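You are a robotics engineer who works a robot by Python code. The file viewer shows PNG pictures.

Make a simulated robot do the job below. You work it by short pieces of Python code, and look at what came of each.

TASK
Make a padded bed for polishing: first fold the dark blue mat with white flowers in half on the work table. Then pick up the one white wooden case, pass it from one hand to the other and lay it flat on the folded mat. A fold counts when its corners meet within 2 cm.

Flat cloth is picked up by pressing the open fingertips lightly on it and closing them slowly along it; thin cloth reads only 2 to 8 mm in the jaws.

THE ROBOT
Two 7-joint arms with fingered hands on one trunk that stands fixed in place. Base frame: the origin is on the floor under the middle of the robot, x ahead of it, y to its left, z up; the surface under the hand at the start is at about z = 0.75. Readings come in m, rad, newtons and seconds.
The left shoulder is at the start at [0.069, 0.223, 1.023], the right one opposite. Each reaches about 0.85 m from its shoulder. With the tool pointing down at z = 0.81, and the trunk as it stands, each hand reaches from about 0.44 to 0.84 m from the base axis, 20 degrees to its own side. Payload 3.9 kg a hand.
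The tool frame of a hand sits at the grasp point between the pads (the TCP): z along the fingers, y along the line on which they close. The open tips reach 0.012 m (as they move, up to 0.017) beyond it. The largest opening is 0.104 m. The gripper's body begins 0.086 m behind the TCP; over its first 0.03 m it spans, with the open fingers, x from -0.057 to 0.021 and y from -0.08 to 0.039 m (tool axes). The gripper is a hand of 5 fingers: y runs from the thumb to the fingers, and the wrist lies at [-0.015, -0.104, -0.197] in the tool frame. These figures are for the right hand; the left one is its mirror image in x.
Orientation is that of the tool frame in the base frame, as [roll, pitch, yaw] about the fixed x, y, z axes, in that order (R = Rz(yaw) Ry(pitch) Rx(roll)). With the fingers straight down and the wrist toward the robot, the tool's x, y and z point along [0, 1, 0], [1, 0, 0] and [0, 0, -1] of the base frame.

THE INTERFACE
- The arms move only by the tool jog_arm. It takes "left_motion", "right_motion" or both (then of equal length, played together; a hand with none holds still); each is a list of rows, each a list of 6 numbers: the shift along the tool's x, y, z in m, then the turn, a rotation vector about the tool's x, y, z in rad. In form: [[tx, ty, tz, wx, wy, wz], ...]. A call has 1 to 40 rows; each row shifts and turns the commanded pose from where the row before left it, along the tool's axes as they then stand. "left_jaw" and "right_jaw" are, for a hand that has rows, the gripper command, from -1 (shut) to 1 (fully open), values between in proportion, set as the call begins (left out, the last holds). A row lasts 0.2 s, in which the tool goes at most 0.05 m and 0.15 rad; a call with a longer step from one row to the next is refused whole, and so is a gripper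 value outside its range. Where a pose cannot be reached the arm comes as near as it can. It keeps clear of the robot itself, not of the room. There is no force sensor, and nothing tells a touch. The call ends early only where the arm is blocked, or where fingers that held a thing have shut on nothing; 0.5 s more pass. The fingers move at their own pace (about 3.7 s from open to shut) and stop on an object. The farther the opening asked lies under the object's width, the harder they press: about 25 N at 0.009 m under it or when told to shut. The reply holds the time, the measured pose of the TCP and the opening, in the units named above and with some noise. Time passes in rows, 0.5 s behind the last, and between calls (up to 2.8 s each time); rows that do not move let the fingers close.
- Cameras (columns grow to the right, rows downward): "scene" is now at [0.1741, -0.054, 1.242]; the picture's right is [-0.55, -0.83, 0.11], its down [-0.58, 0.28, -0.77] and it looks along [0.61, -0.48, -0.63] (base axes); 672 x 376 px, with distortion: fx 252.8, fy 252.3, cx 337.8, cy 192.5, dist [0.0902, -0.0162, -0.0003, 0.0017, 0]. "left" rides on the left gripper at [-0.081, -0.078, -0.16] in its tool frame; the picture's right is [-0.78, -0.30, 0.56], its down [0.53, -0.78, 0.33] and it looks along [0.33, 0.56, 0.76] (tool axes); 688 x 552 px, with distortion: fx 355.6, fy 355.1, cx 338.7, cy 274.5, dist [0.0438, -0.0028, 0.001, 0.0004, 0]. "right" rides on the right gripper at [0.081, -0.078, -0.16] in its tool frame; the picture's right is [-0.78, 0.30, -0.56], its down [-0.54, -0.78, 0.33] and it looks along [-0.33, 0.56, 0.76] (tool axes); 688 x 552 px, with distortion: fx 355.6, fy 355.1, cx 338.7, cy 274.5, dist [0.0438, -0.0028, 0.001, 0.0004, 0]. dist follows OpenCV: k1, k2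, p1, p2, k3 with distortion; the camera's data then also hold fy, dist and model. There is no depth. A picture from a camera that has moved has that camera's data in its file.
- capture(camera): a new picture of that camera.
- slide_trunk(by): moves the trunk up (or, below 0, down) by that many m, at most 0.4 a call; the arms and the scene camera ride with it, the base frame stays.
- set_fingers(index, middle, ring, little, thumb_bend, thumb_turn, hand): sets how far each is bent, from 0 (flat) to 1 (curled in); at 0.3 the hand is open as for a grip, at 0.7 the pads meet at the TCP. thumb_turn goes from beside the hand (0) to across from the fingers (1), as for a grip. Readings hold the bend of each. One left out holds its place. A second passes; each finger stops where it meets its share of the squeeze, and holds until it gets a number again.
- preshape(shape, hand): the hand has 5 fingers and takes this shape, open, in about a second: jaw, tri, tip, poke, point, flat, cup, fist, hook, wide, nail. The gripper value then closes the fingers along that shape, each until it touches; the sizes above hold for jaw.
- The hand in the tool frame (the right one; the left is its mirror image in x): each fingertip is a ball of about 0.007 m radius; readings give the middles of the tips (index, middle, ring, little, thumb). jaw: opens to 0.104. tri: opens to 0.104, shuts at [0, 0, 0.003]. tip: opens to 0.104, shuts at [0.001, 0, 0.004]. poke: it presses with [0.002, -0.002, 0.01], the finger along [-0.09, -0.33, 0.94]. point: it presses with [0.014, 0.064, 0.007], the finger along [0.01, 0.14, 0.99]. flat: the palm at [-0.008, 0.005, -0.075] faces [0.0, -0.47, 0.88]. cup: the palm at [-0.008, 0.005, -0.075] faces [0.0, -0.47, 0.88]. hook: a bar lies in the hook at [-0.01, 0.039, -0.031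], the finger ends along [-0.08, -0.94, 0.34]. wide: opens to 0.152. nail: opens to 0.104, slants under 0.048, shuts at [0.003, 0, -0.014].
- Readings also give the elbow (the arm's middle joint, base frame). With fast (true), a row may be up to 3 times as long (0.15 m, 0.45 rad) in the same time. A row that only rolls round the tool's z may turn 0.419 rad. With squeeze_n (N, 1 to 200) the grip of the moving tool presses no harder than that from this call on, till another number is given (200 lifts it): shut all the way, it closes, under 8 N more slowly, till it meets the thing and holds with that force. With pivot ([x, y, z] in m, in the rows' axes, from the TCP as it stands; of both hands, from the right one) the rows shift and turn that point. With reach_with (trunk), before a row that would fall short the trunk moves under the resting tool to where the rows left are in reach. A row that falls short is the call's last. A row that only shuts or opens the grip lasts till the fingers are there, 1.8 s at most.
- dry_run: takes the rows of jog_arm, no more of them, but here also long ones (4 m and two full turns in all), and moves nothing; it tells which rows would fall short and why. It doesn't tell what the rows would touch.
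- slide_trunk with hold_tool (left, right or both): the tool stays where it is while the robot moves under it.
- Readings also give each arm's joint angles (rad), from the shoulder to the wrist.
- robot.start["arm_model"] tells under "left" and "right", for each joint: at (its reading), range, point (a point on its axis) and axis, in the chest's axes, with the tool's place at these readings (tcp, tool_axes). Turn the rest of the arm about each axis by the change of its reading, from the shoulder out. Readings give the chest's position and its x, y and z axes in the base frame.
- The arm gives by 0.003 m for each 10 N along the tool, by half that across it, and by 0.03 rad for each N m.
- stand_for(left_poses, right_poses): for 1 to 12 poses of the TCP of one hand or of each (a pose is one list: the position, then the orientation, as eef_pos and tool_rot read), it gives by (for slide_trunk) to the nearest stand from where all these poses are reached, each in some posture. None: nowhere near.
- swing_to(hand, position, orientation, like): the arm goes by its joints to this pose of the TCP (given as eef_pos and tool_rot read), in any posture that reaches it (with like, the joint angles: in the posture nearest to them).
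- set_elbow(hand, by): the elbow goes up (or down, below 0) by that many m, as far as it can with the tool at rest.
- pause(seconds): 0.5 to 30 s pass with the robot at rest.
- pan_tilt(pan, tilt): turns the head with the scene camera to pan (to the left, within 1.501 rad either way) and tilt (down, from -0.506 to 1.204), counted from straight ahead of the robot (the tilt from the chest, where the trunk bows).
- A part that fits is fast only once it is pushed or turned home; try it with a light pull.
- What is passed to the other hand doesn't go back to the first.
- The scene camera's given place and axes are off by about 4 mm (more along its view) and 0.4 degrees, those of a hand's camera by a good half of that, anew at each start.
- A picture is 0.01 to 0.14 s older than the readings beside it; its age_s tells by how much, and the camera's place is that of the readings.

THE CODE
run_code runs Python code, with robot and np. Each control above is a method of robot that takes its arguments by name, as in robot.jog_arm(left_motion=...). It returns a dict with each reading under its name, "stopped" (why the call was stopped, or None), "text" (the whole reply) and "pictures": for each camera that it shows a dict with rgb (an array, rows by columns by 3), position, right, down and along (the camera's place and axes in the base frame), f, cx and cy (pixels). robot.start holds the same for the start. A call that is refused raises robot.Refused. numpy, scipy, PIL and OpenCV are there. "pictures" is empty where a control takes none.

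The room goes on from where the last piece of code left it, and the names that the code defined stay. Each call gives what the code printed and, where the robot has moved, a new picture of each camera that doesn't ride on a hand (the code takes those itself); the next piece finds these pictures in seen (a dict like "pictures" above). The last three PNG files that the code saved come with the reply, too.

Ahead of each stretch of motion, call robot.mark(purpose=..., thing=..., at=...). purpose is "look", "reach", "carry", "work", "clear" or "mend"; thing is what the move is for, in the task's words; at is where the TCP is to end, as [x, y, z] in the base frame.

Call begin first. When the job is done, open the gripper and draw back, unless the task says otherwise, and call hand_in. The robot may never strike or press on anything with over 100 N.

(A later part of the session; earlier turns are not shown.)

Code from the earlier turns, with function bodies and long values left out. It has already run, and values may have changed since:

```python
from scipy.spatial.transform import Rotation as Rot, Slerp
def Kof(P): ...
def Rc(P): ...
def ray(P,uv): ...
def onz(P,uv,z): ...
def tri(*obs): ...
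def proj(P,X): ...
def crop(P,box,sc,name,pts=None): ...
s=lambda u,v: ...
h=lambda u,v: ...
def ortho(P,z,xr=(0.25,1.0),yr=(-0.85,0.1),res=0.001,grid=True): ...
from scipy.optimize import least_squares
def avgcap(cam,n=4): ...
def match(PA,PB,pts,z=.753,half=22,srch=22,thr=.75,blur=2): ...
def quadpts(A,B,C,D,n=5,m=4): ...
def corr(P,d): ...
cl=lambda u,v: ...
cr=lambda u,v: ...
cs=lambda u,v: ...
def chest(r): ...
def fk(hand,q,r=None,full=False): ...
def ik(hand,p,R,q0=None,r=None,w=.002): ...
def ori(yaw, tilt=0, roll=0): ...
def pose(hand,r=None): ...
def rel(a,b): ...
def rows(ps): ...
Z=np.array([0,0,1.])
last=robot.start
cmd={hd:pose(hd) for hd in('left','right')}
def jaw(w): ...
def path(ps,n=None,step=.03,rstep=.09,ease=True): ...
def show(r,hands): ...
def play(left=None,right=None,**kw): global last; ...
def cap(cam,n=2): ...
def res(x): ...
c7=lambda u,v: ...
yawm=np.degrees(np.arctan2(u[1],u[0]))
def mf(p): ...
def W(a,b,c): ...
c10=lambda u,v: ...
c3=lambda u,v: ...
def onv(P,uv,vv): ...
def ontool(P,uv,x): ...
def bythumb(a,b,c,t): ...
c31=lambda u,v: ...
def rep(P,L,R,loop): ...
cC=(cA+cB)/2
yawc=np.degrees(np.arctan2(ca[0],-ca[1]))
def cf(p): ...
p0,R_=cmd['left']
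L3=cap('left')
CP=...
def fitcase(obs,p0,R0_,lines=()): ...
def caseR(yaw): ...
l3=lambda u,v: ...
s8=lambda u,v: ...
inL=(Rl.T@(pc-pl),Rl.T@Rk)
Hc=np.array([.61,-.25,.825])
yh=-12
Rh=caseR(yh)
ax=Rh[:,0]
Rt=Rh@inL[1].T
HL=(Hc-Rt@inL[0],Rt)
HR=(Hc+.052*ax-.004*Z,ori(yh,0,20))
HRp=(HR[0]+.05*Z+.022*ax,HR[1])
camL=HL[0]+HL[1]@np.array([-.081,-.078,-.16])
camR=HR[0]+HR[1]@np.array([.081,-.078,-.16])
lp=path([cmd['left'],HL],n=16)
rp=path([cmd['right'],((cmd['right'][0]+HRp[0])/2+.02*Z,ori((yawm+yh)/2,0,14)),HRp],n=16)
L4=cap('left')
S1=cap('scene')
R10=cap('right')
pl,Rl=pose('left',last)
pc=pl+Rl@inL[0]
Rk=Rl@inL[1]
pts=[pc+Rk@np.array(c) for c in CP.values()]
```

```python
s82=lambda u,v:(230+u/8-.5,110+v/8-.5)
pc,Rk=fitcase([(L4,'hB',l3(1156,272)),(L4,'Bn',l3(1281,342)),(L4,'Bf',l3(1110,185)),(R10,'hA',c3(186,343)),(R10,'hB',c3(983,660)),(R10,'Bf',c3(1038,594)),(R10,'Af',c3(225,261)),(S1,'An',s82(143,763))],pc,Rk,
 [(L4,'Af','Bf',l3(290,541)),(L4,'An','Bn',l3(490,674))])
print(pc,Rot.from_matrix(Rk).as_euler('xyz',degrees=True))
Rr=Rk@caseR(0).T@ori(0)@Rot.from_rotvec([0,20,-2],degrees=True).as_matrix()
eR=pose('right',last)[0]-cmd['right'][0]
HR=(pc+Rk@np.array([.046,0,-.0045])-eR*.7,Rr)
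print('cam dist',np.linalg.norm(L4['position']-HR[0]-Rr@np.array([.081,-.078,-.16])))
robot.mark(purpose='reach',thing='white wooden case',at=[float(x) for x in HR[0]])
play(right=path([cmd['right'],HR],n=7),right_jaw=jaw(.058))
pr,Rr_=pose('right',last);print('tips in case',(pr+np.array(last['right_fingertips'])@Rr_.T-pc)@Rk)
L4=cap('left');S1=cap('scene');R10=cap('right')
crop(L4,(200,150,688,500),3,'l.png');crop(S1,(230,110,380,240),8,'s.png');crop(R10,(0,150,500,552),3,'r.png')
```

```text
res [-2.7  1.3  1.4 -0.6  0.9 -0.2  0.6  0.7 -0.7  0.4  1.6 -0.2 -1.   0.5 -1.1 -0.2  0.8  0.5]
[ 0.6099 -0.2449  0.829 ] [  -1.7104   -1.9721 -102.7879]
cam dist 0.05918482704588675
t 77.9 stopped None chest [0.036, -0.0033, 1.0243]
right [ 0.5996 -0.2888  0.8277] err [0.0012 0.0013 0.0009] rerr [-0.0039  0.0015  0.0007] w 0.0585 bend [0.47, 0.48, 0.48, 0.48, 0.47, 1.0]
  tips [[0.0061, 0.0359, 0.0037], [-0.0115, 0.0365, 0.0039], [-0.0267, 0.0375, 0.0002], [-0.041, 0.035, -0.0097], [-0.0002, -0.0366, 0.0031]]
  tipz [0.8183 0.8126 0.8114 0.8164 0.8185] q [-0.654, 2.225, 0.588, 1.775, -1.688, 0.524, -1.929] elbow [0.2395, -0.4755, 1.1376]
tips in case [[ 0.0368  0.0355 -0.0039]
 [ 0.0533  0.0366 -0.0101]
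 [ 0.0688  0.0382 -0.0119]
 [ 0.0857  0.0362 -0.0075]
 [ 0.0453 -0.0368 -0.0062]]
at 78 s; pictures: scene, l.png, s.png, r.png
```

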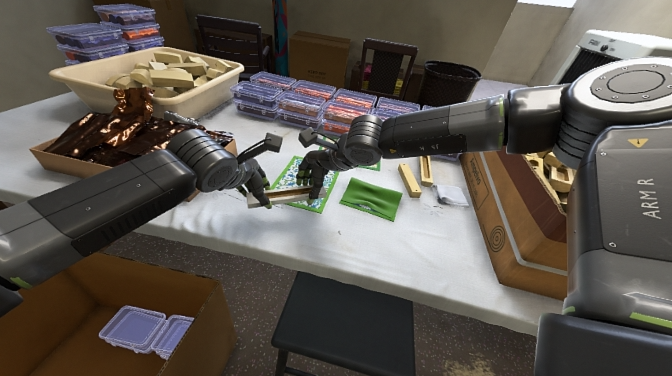

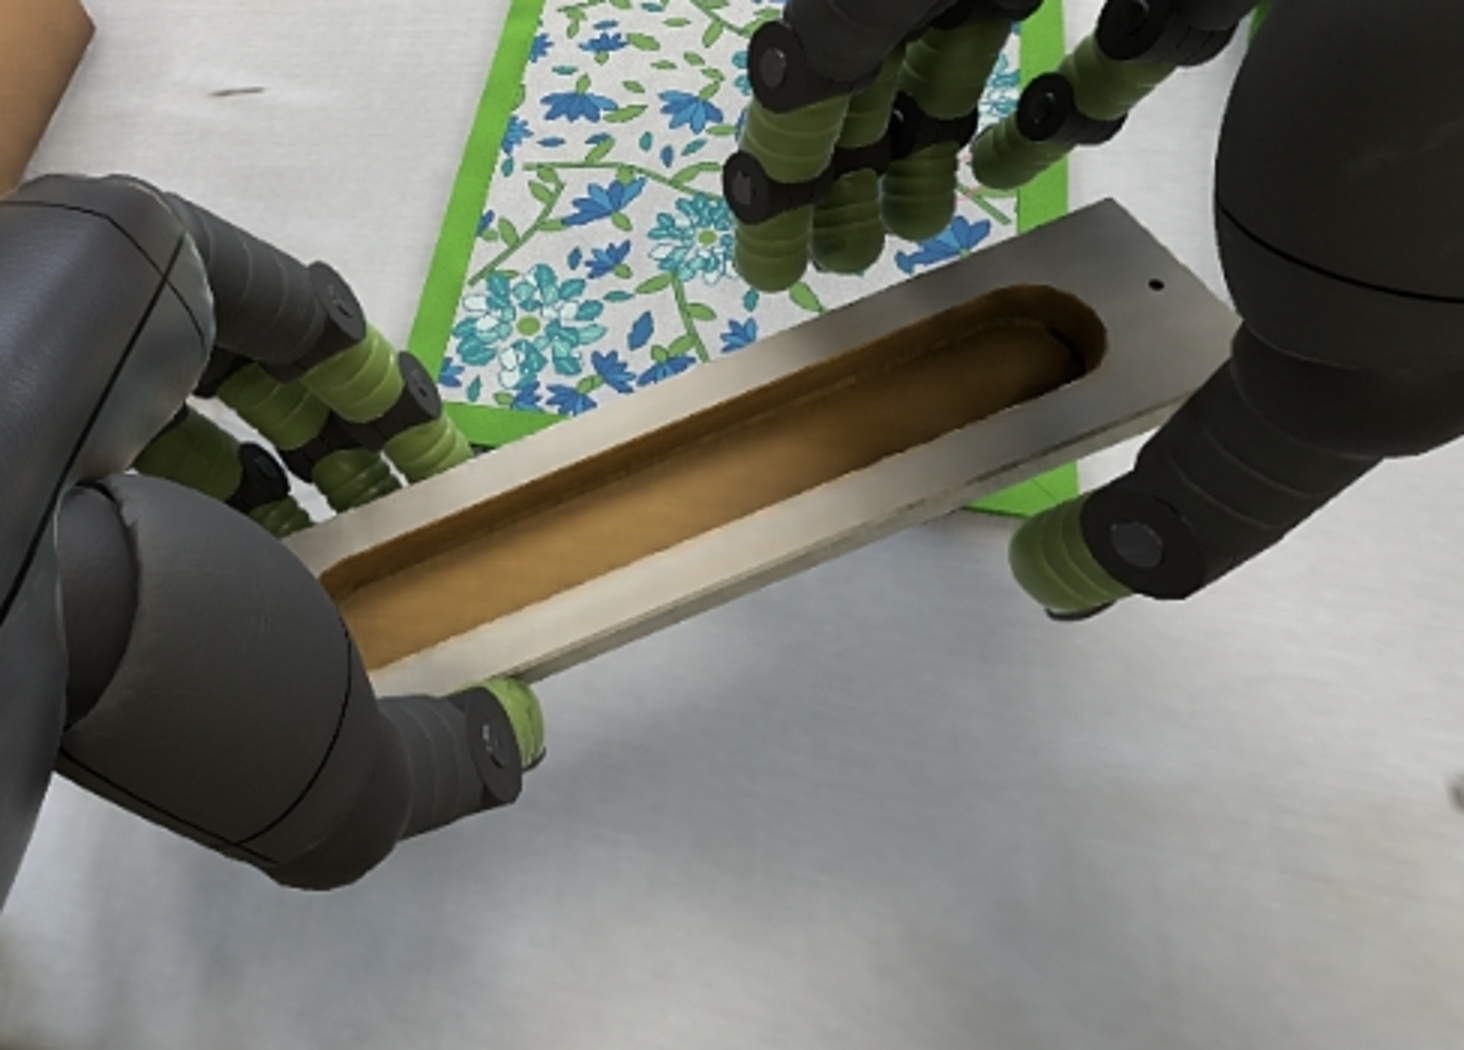

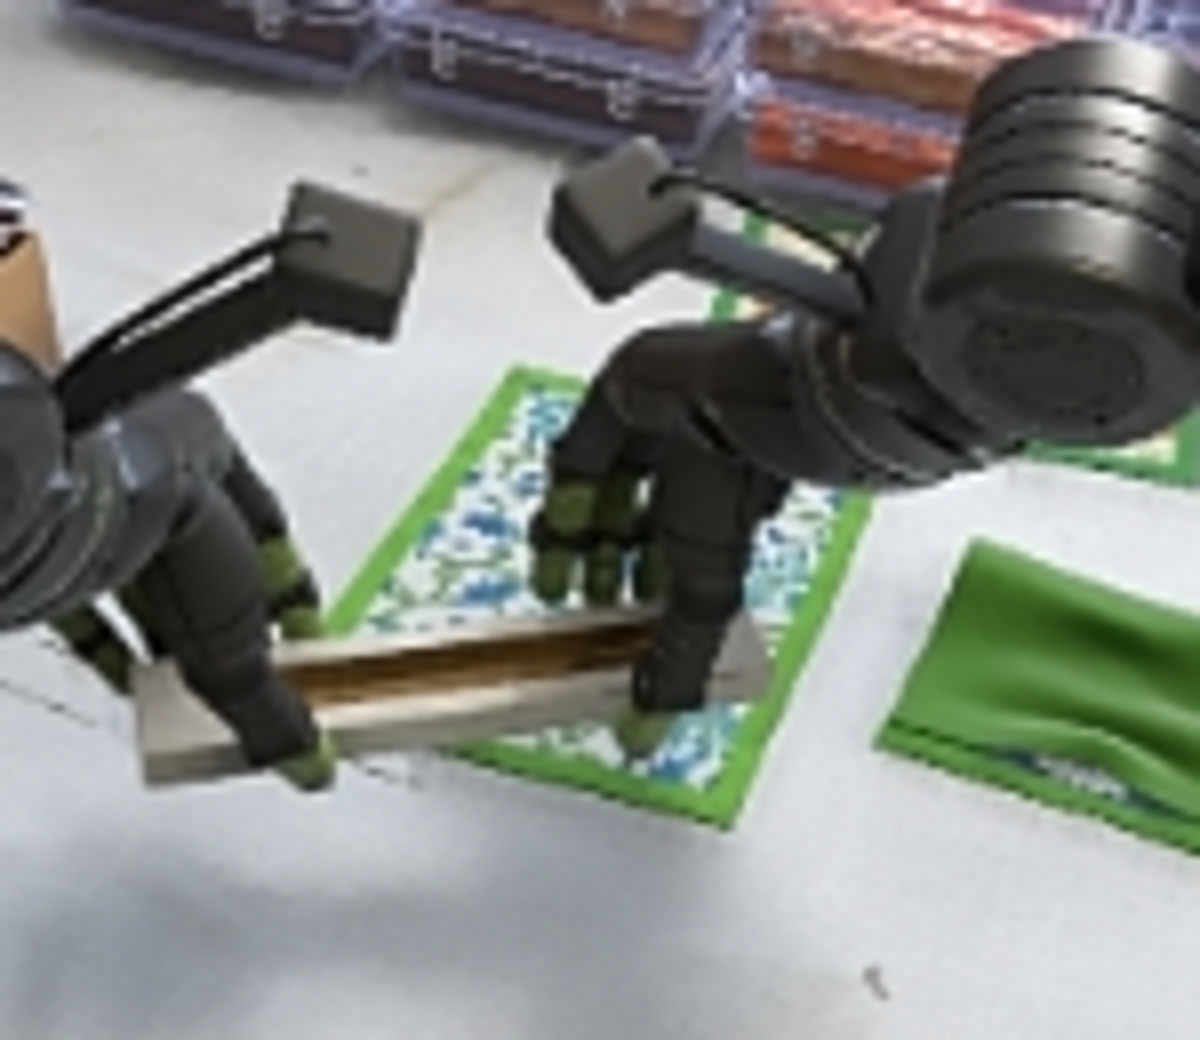

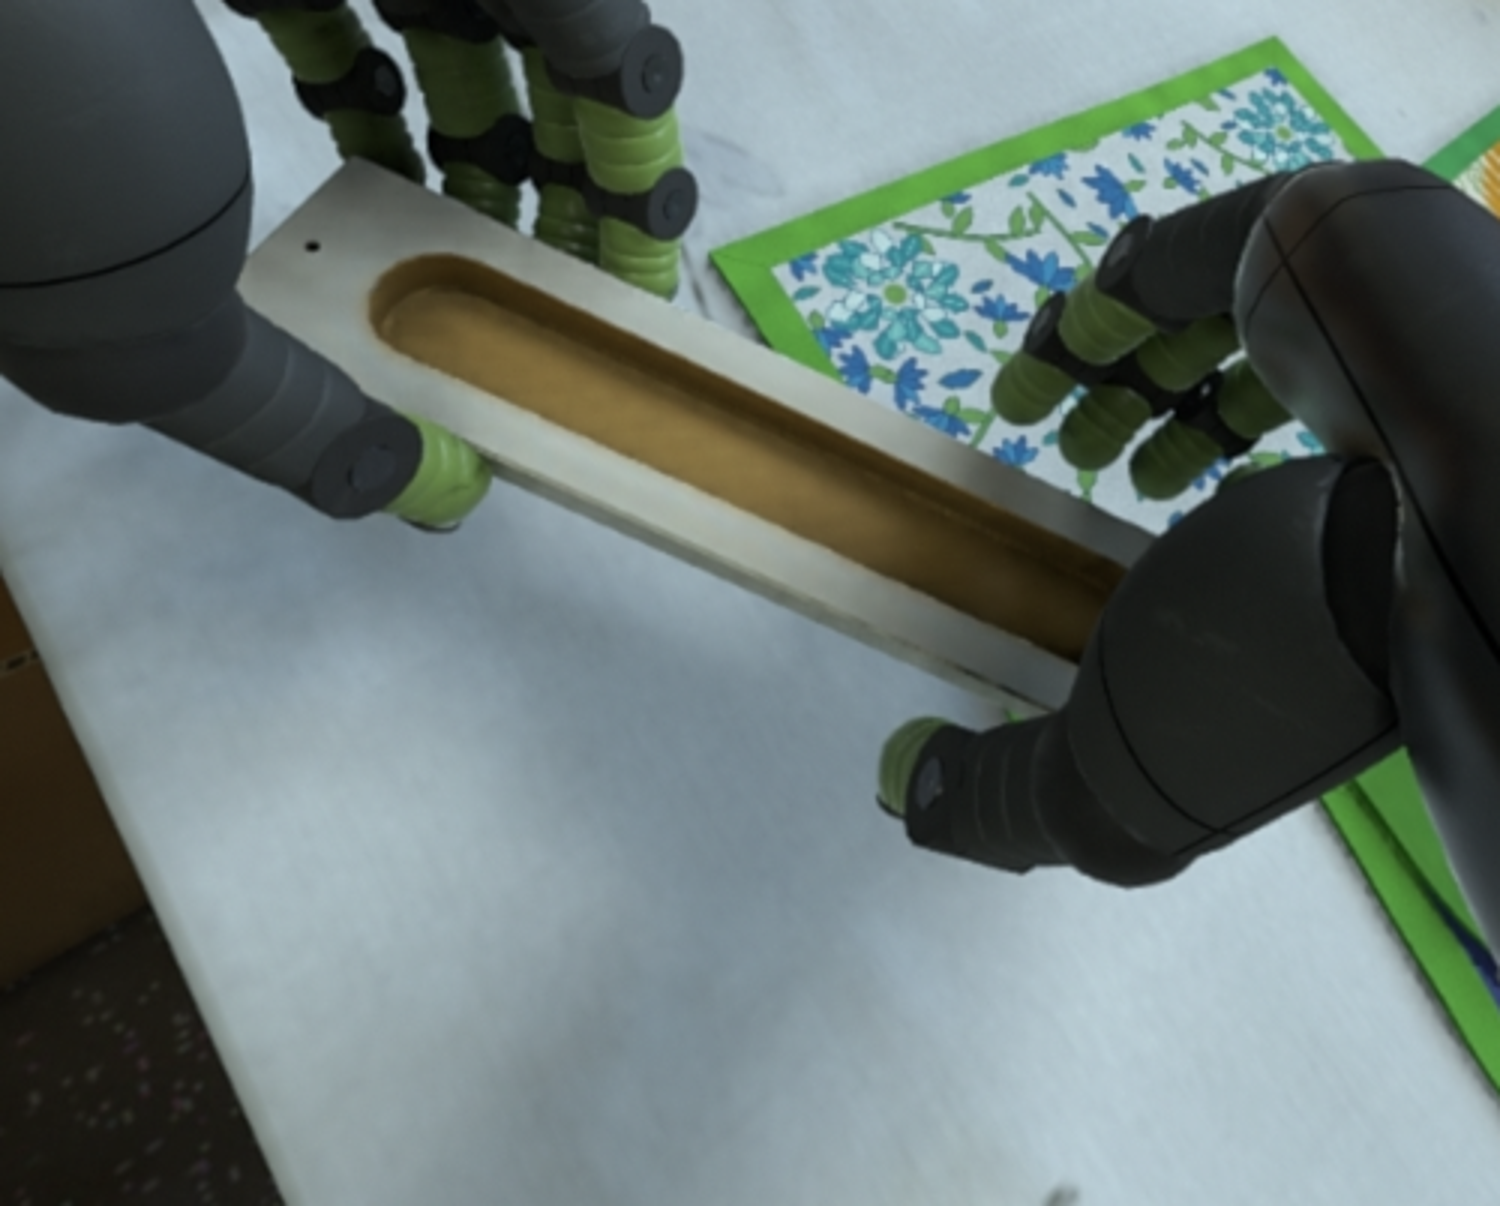

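```python
CP['hB']=(.0868,0,0);CP['hA']=(-.0868,0,0)
pc,Rk=fitcase([(L4,'hB',l3(1156,285)),(L4,'Bf',l3(1111,197)),(R10,'hA',c3(312,246)),(R10,'Af',c3(353,155)),(S1,'An',s82(143,757))],pc,Rk,
 [(L4,'Af','Bf',l3(285,538)),(L4,'An','Bn',l3(490,675)),(R10,'Af','Bf',c3(1158,537)),(R10,'An','Bn',c3(1055,708))])
print(pc,Rot.from_matrix(Rk).as_euler('xyz',degrees=True))
tips=pr+np.array(last['right_fingertips'])@Rr_.T
print('tips in case',(tips-pc)@Rk);print((proj(L4,tips)+.5-[200,150])*3)
pl,Rl=pose('left',last);tl_=pl+np.array(last['left_fingertips'])@Rl.T;print((tl_-pc)@Rk);print((proj(R10,tl_)+.5-[0,150])*3)
```

```text
res [-0.1  0.4  0.6  0.5  0.4 -0.2 -0.  -0.4 -0.8 -0.3 -0.7 -0.8  0.7  1. ]
[ 0.6093 -0.2457  0.8276] [  -1.3601    0.5131 -102.926 ]
tips in case [[ 0.036   0.0358 -0.0011]
 [ 0.0527  0.037  -0.0066]
 [ 0.0683  0.0385 -0.0077]
 [ 0.085   0.0365 -0.0026]
 [ 0.0446 -0.0365 -0.0026]]
[[ 775.5922  261.085 ]
 [ 848.2798  242.3132]
 [ 915.4793  210.9114]
 [1005.7097  167.3361]
 [1067.1334  563.0665]]
[[-0.0413  0.0247 -0.0058]
 [-0.0572  0.0253 -0.0112]
 [-0.0743  0.0236 -0.0144]
 [-0.0922  0.0248 -0.0089]
 [-0.0486 -0.0232 -0.0072]]
[[641.4712 279.1321]
 [566.5539 256.5135]
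 [479.3394 233.1008]
 [389.4341 169.3655]
 [447.9137 469.0039]]
at 78 s; pictures: none, as the robot has not moved
```

```python
p0,R_=cmd['right'];tg=(p0-.0048*Z-.001*Rk[:,0],R_)
play(right=path([cmd['right'],tg],n=2))
play(right=[tg]*5,right_jaw=-1,squeeze_n=25)
show(last,['left'])
L4=cap('left');R10=cap('right')
crop(L4,(200,150,688,500),3,'l.png');crop(R10,(0,150,500,552),3,'r.png')
```

```text
t 78.5 stopped None chest [0.036, -0.0033, 1.0242]
right [ 0.6001 -0.2899  0.823 ] err [ 0.0015 -0.0008  0.001 ] rerr [-0.0026  0.0016  0.0026] w 0.0585 bend [0.47, 0.48, 0.48, 0.48, 0.47, 1.0]
  tips [[0.0061, 0.0359, 0.0037], [-0.0115, 0.0365, 0.0039], [-0.0267, 0.0375, 0.0002], [-0.041, 0.035, -0.0097], [-0.0002, -0.0366, 0.0031]]
  tipz [0.8135 0.8079 0.8066 0.8116 0.8138] q [-0.665, 2.227, 0.585, 1.772, -1.7, 0.513, -1.922] elbow [0.2398, -0.4794, 1.1361]
t 80.5 stopped None chest [0.036, -0.0033, 1.0243]
right [ 0.6001 -0.2897  0.8234] err [ 0.0015 -0.0006  0.0014] rerr [-0.0016  0.0035 -0.0003] w 0.0313 bend [0.58, 0.58, 0.59, 0.46, 0.56, 1.0]
  tips [[0.0057, 0.0234, 0.004], [-0.0113, 0.0229, 0.004], [-0.027, 0.021, 0.0003], [-0.044, 0.0403, -0.0113], [-0.0002, -0.0271, 0.0026]]
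  tipz [0.8138 0.8085 0.8072 0.8124 0.8145] q [-0.665, 2.225, 0.585, 1.772, -1.696, 0.511, -1.925] elbow [0.2414, -0.476, 1.1338]
t 80.5 stopped None chest [0.036, -0.0033, 1.0243]
left [ 0.6219 -0.1988  0.8234] err [-0.0005  0.0025  0.0006] rerr [ 0.004  -0.0043  0.0007] w 0.0286 bend [0.59, 0.59, 0.61, 0.62, 0.56, 1.0]
  tips [[-0.0057, 0.022, 0.005], [0.0112, 0.0213, 0.0033], [0.0278, 0.0192, 0.0], [0.043, 0.0199, -0.0123], [-0.0003, -0.0262, 0.0028]]
  tipz [0.8141 0.8091 0.8056 0.811  0.8138] q [1.7, -0.059, -1.475, 1.087, 1.108, -0.939, 1.117] elbow [0.3946, 0.1829, 0.9873]
at 81 s; pictures: scene, l.png, r.png
```

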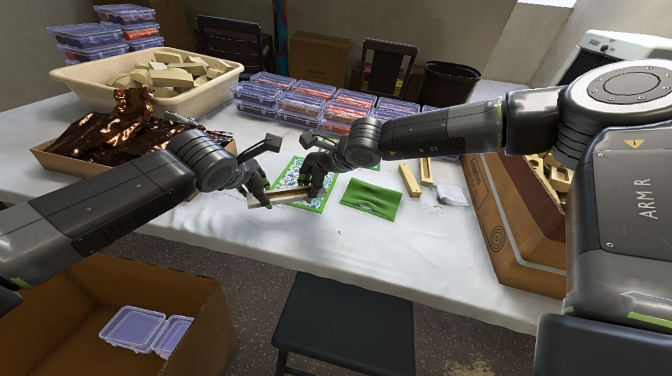

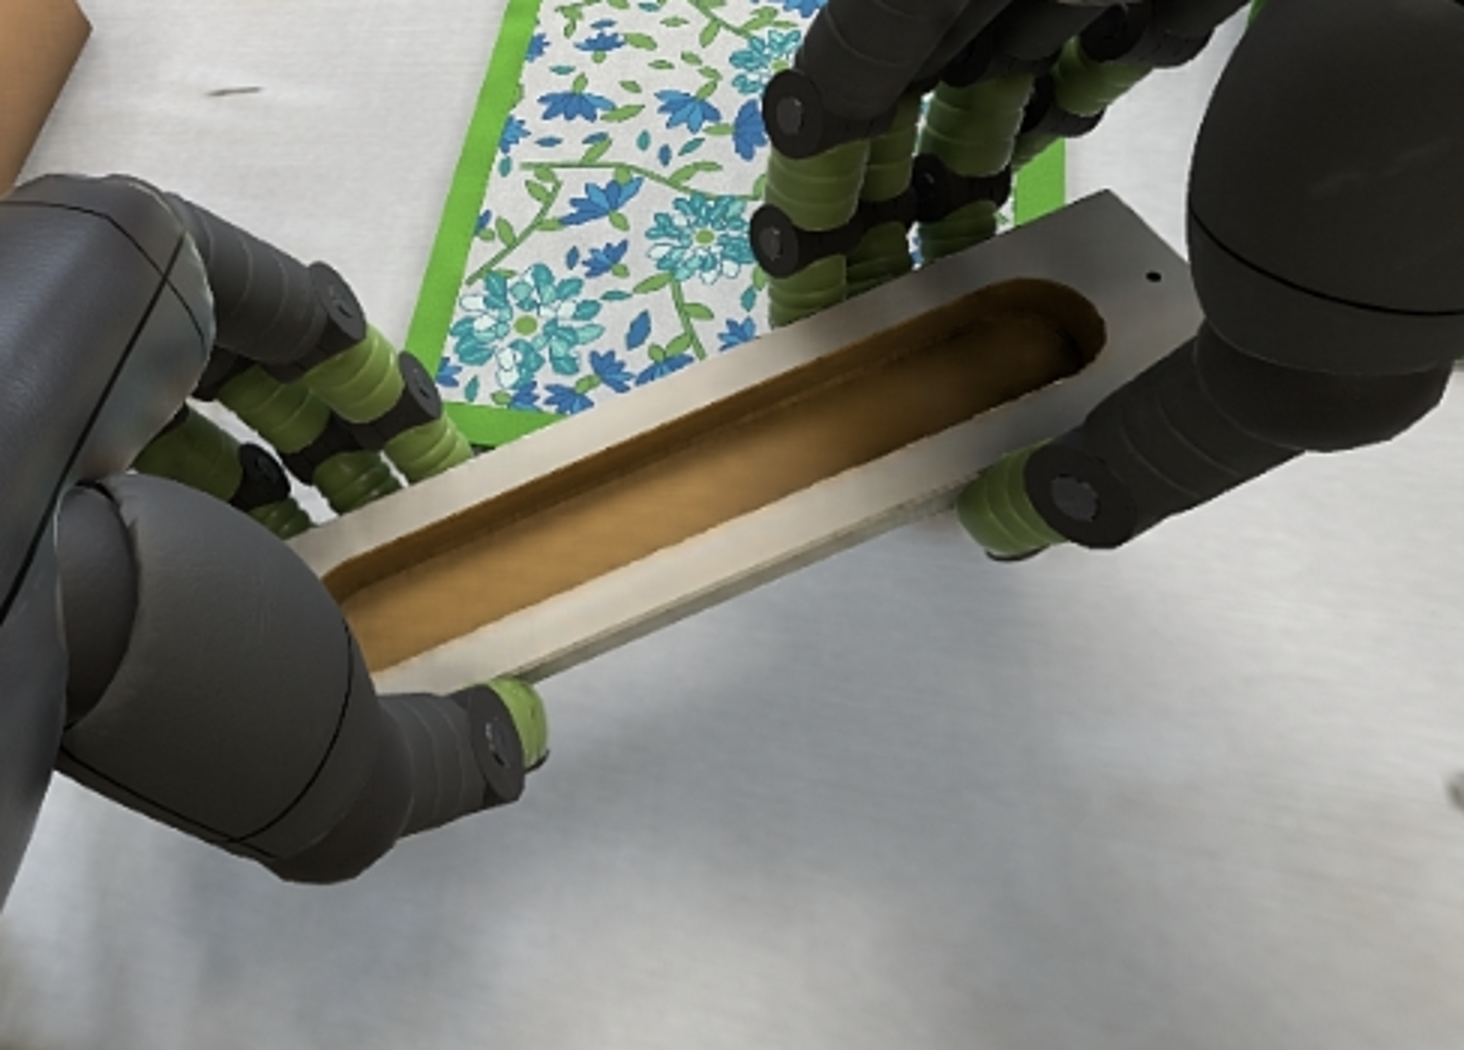

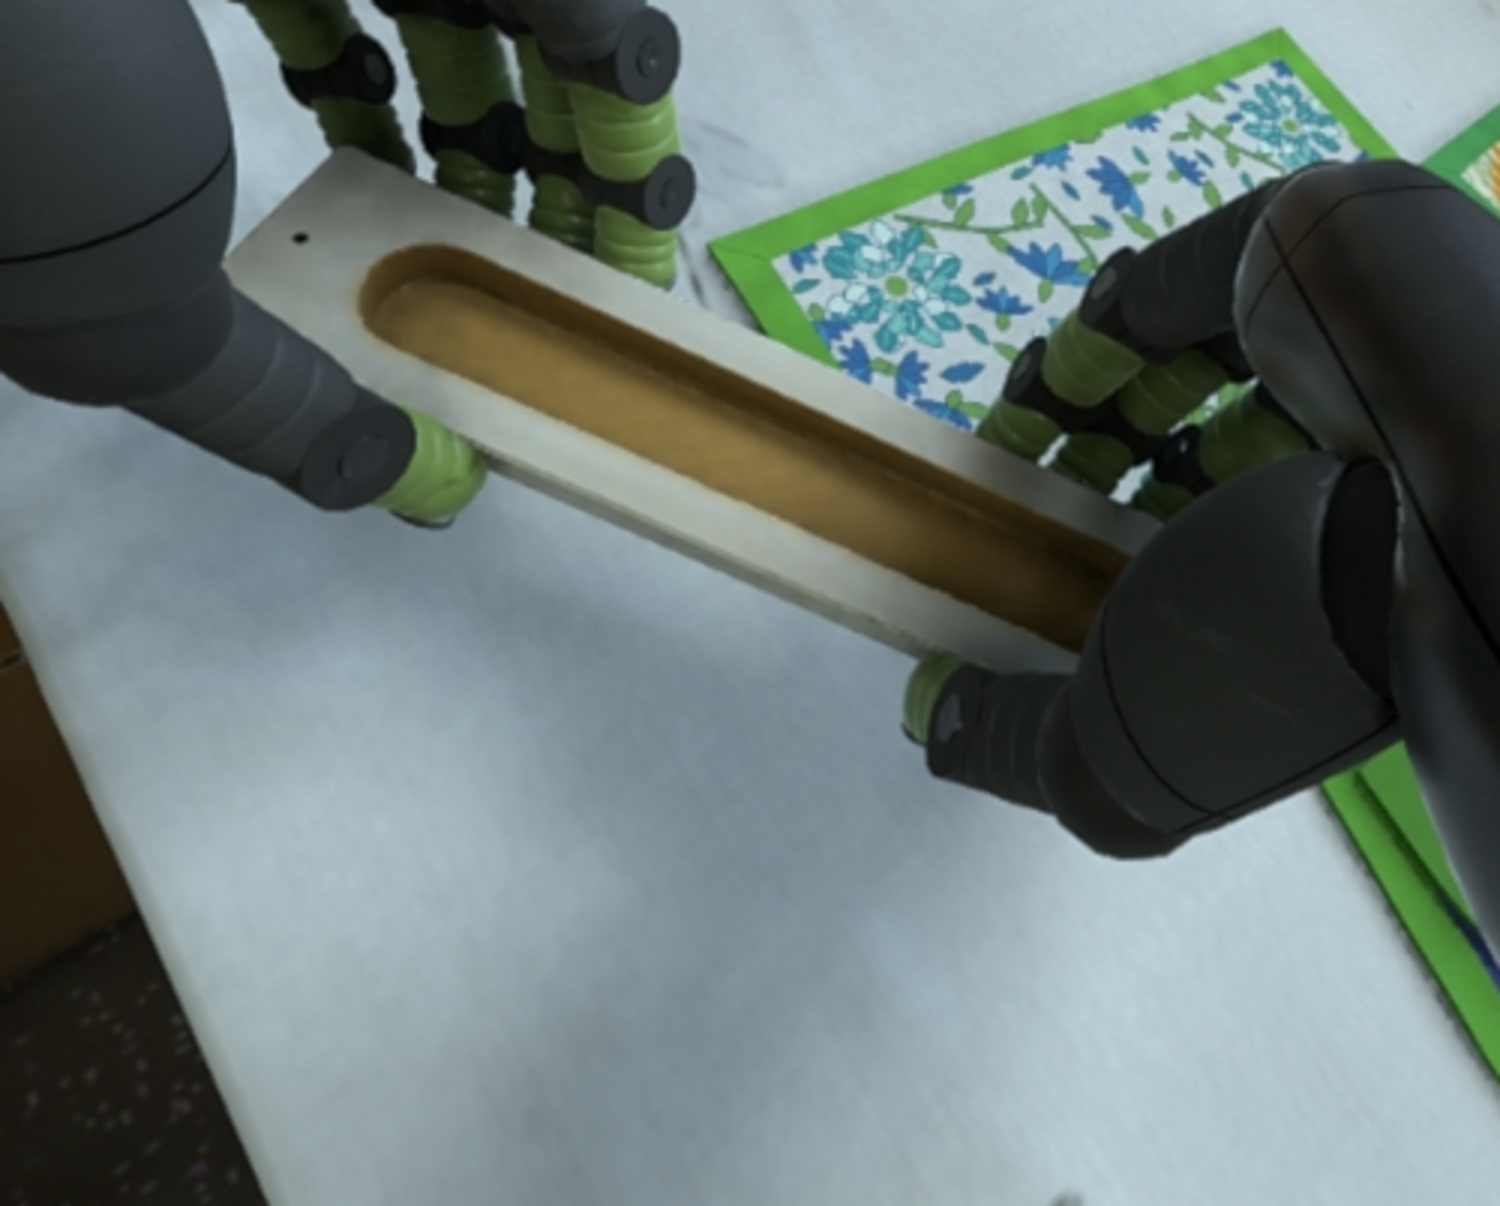

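```python
p0,R_=cmd['left'];rest=(np.array([.575,-.04,.93]),ori(-5,0,-15))
robot.mark(purpose='clear',thing='white wooden case',at=[float(x) for x in rest[0]])
ps=[cmd['left']]*4+path([cmd['left'],(p0+.035*Z-.03*Rk[:,0],R_),rest],n=11)
play(left=ps,left_jaw=jaw(.08))
show(last,['right'])
S1=cap('scene');R10=cap('right');L4=cap('left')
crop(S1,(230,110,380,240),8,'s.png');crop(R10,(0,150,500,552),3,'r.png');crop(L4,(288,0,688,400),3,'l.png')
```

```text
t 85.1 stopped None chest [0.0354, -0.0012, 1.0236]
left [ 0.5713 -0.0395  0.9327] err [-0.0037  0.0005  0.0027] rerr [ 0.0013 -0.0022  0.0024] w 0.0809 bend [0.39, 0.39, 0.39, 0.4, 0.39, 0.99]
  tips [[-0.0063, 0.0469, 0.004], [0.0111, 0.0473, 0.0041], [0.0291, 0.0478, 0.0003], [0.0427, 0.0459, -0.0138], [0.0, -0.0476, 0.0034]]
  tipz [0.9235 0.9188 0.9178 0.9279 0.9224] q [1.925, 0.361, -1.421, 1.67, 1.175, -1.323, 1.349] elbow [0.3796, 0.3192, 1.0647]
t 85.1 stopped None chest [0.0354, -0.0012, 1.0236]
right [ 0.6001 -0.2897  0.8233] err [ 0.0015 -0.0006  0.0013] rerr [-0.0026  0.0016  0.0026] w 0.029 bend [0.56, 0.6, 0.65, 0.45, 0.56, 1.0]
  tips [[0.0049, 0.0252, 0.0045], [-0.011, 0.0212, 0.004], [-0.0278, 0.0149, -0.0011], [-0.0429, 0.0406, -0.0119], [0.0016, -0.024, 0.0023]]
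  tipz [0.813  0.8086 0.8083 0.8133 0.8152] q [-0.667, 2.225, 0.585, 1.77, -1.698, 0.511, -1.923] elbow [0.2459, -0.4759, 1.1369]
at 85 s; pictures: scene, s.png, r.png, l.png
```

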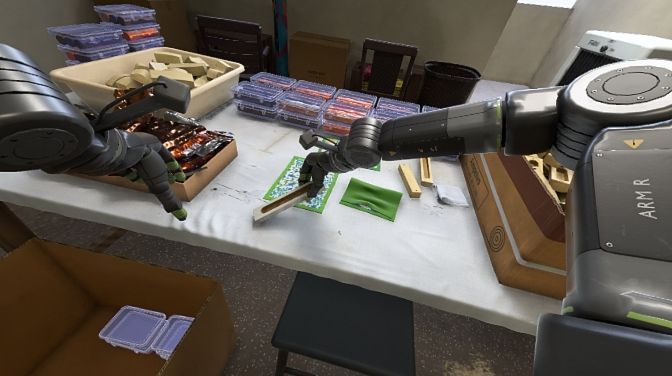

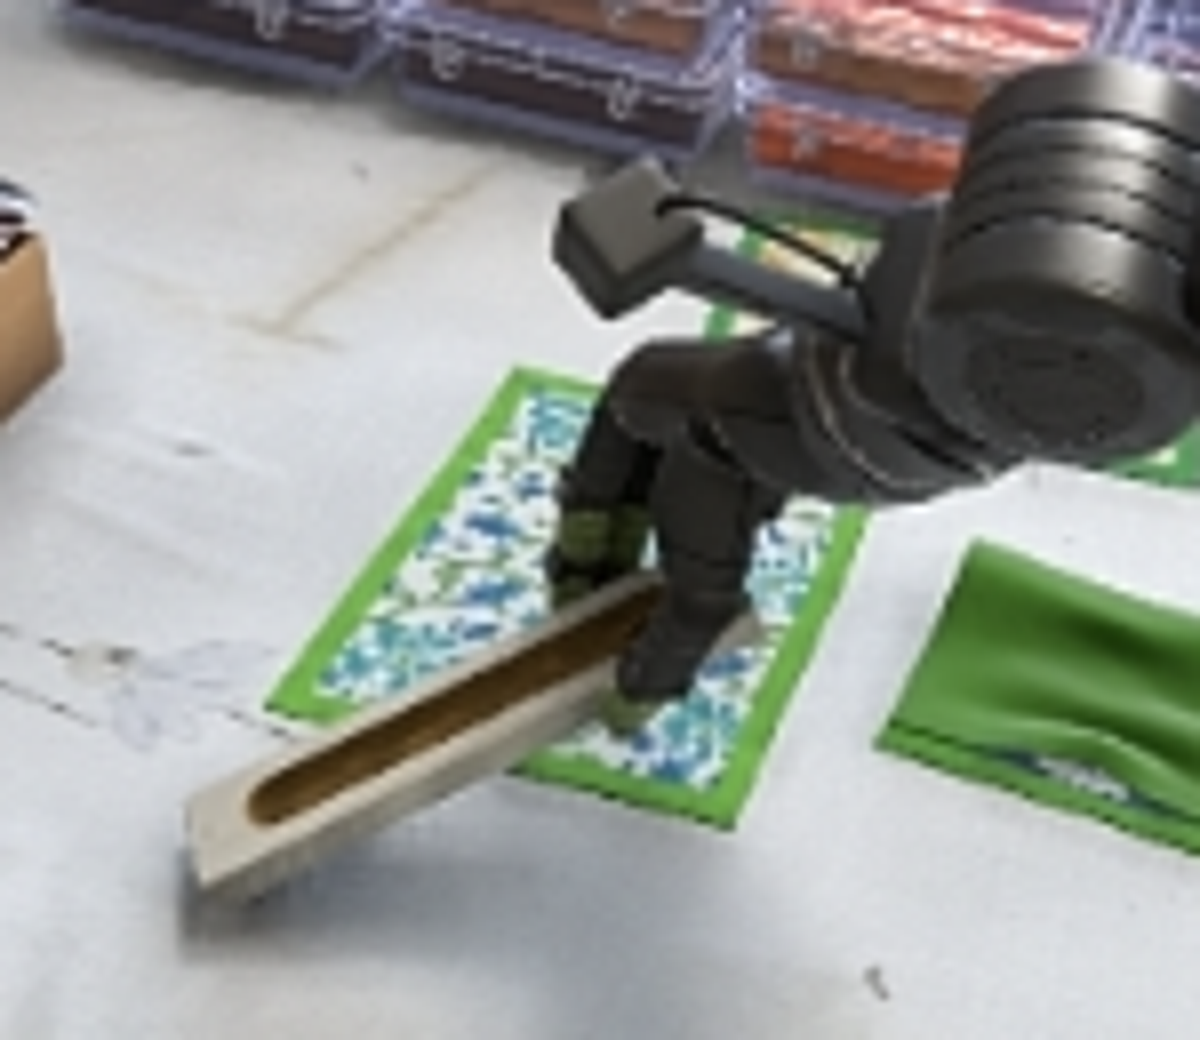

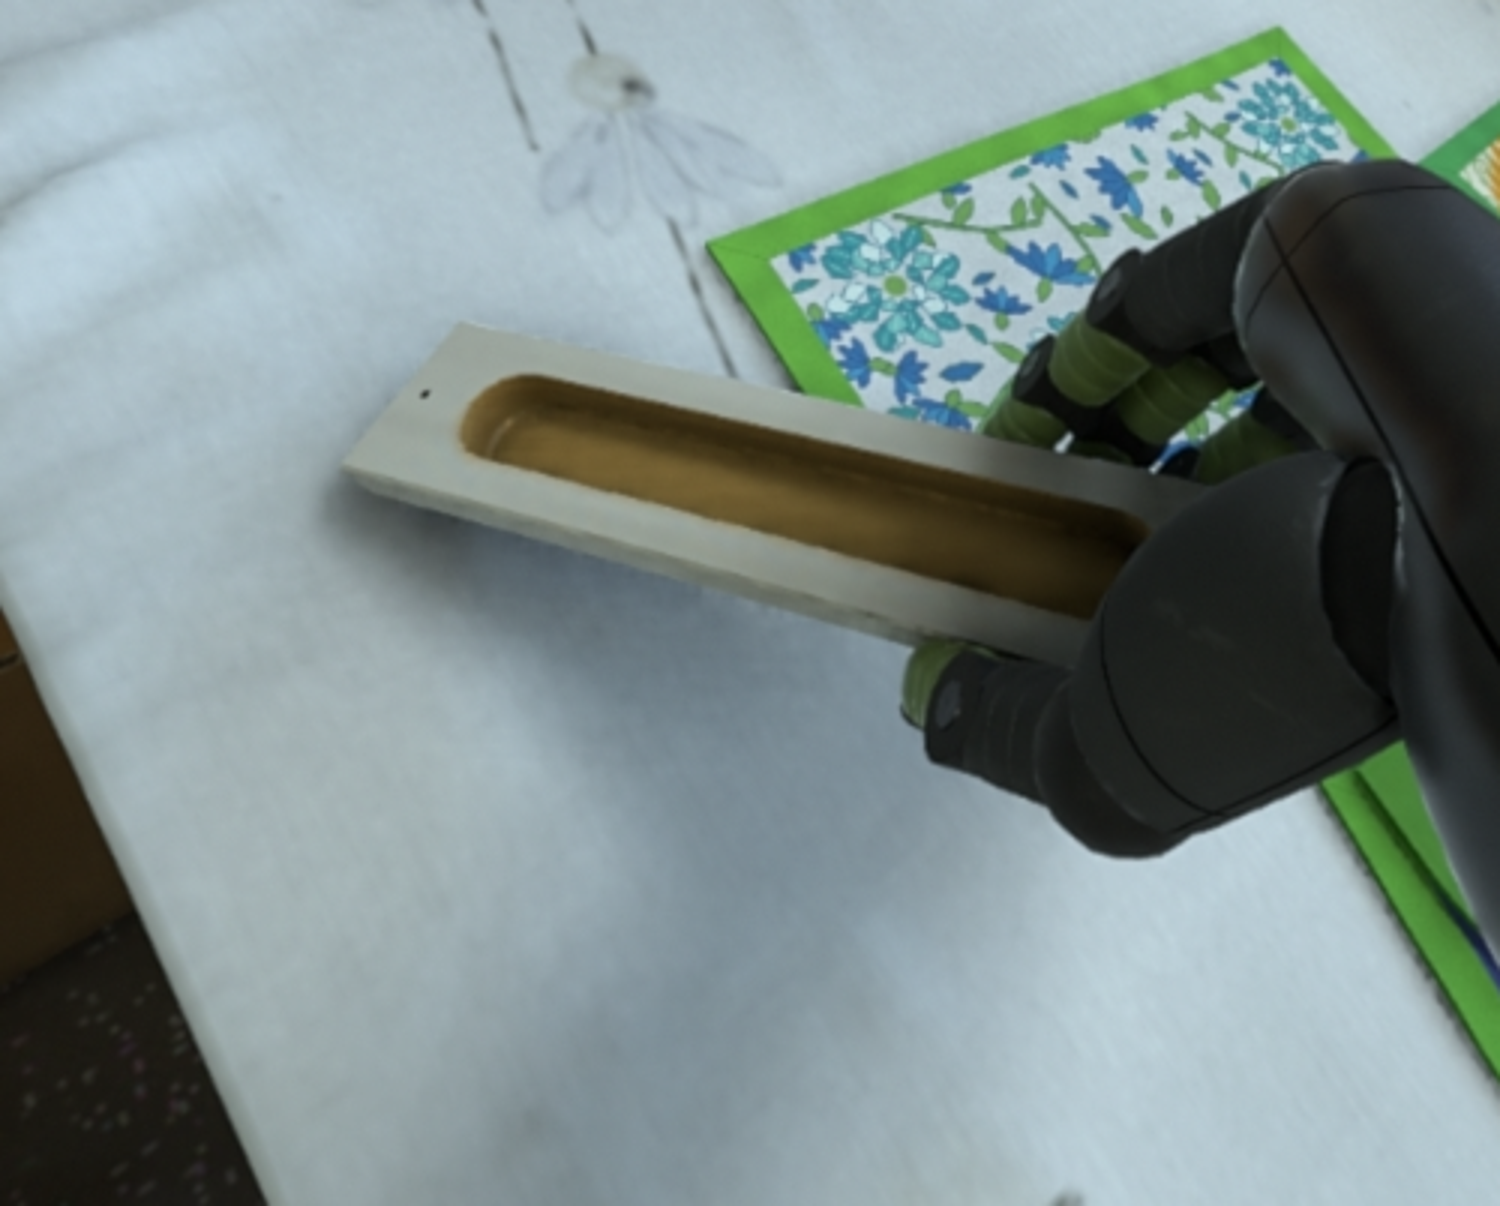

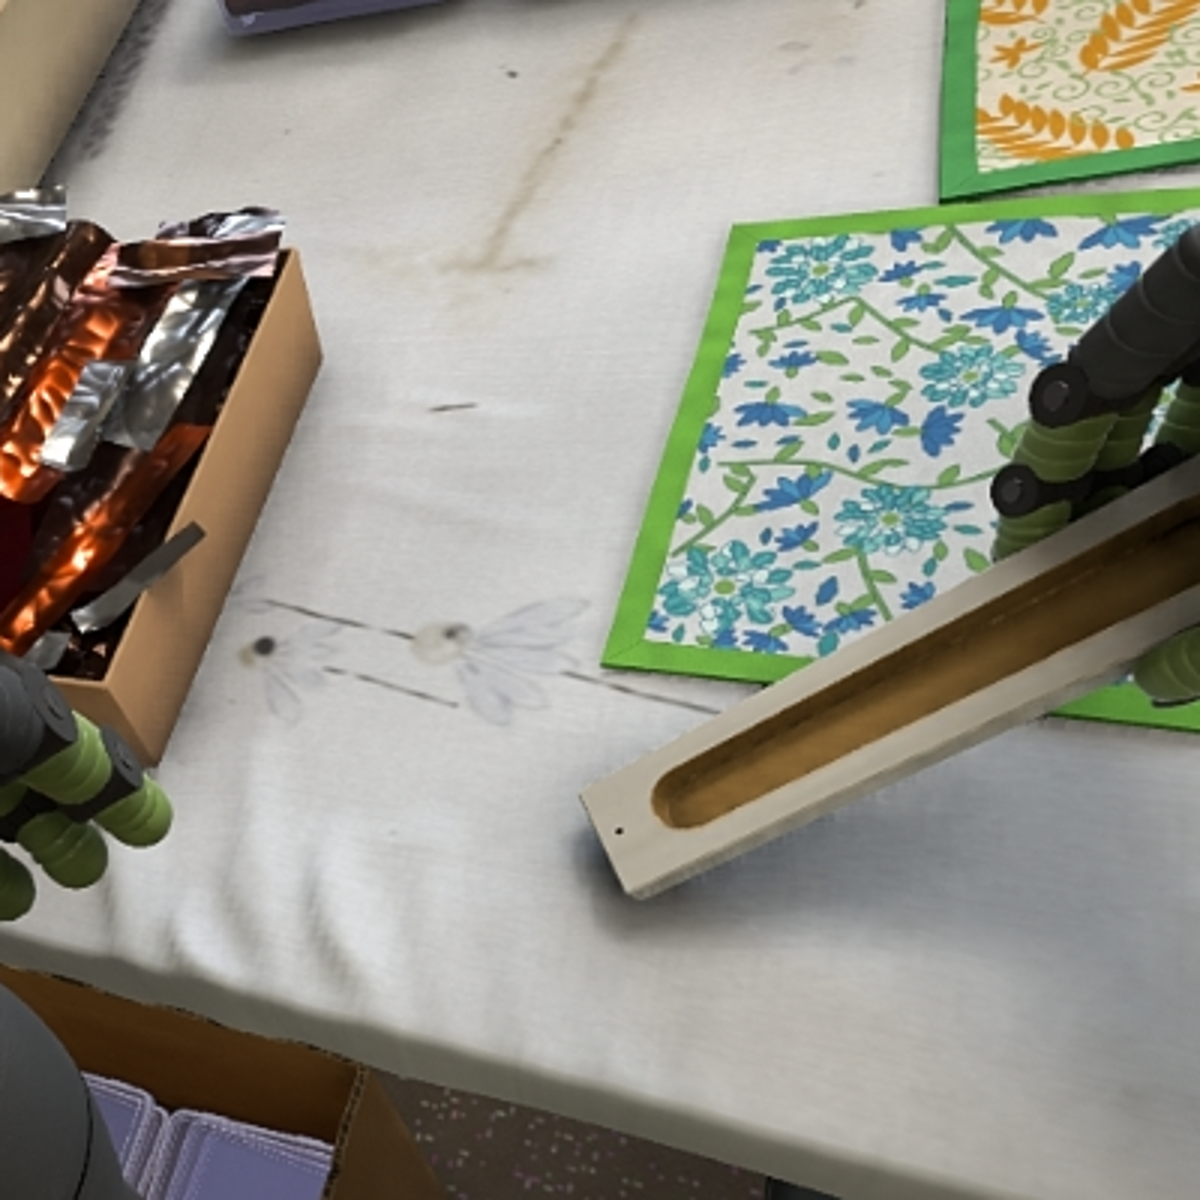

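```python
l32=lambda u,v:(288+u/3-.5,v/3-.5)
pc,Rk=fitcase([(L4,'hA',l32(619,831)),(L4,'Af',l32(580,794)),(L4,'An',l32(629,893)),(R10,'hA',c3(425,394)),(R10,'Af',c3(460,322)),(R10,'An',c3(340,462)),(S1,'An',s82(200,885)),(S1,'Af',s82(184,800))],pc,Rk,
 [(L4,'Af','Bf',l32(1198,456)),(R10,'Af','Bf',c3(1205,484)),(R10,'Af','Bf',c3(860,406)),(R10,'An','Bn',c3(1040,659))])
print(pc,Rot.from_matrix(Rk).as_euler('xyz',degrees=True))
pr,Rr_=pose('right',last);tips=pr+np.array(last['right_fingertips'])@Rr_.T
print('tips in case',(tips-pc)@Rk);print('low end',pc+Rk@np.array([-.0935,0,-.0215]))
inR=(Rr_.T@(pc-pr),Rr_.T@Rk)
print(Rot.from_matrix(ori(0).T@caseR(0)@inR[1].T).as_rotvec(degrees=True))
```

```text
res [ 0.4 -0.1 -0.8 -0.5 -1.1 -0.1  0.7  0.4 -0.  -0.3 -0.7  0.7  0.7 -0.3  1.  -0.7  0.4  0.2 -0.6  0.1]
[ 0.6104 -0.2498  0.8124] [  -0.6915  -25.4455 -102.8252]
tips in case [[ 0.0343  0.0239 -0.0077]
 [ 0.0463  0.0204 -0.0183]
 [ 0.0622  0.0147 -0.0262]
 [ 0.0796  0.0411 -0.0287]
 [ 0.04   -0.0252 -0.0086]]
low end [ 0.6268 -0.1764  0.7528]
[ 0.5966 43.5744 -2.1492]
at 85 s; pictures: none, as the robot has not moved
```

```python
Rb=cap('right');print('change while waiting',np.abs(Rb['rgb'].astype(int)-R10['rgb'])[250:380,100:330].mean())
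robot.mark(purpose='carry',thing='white wooden case',at=[float(x) for x in W(.11,-.04,.022)])
p0,R_=cmd['right']
play(right=path([cmd['right'],(p0+np.array([-.003,-.006,.018]),ori(-15,0,23)),(p0+np.array([-.012,-.035,.03]),ori(-20,0,28))],n=7))
S1=cap('scene');R11=cap('right')
pr,Rr_=pose('right',last);pc=pr+Rr_@inR[0];Rk=Rr_@inR[1];pts=[pc+Rk@np.array(c) for c in CP.values()]
crop(S1,(230,110,380,240),8,'s.png',pts);crop(R11,(0,150,500,552),3,'r.png',pts)
```

```text
change while waiting 2.0033444816053514
t 87.0 stopped None chest [0.0352, -0.0016, 1.0236]
right [ 0.5885 -0.3234  0.8527] err [0.0019 0.0007 0.0007] rerr [-0.0024  0.0003  0.0015] w 0.0293 bend [0.57, 0.59, 0.67, 0.45, 0.58, 1.0]
  tips [[0.0082, 0.0237, 0.0047], [-0.011, 0.0212, 0.004], [-0.0276, 0.0139, -0.0014], [-0.0429, 0.0406, -0.0119], [-0.0012, -0.0241, 0.0035]]
  tipz [0.8454 0.837  0.834  0.8361 0.842 ] q [-0.552, 2.042, 0.552, 1.84, -1.768, 0.511, -1.789] elbow [0.1914, -0.509, 1.1196]
at 87 s; pictures: scene, s.png, r.png
```

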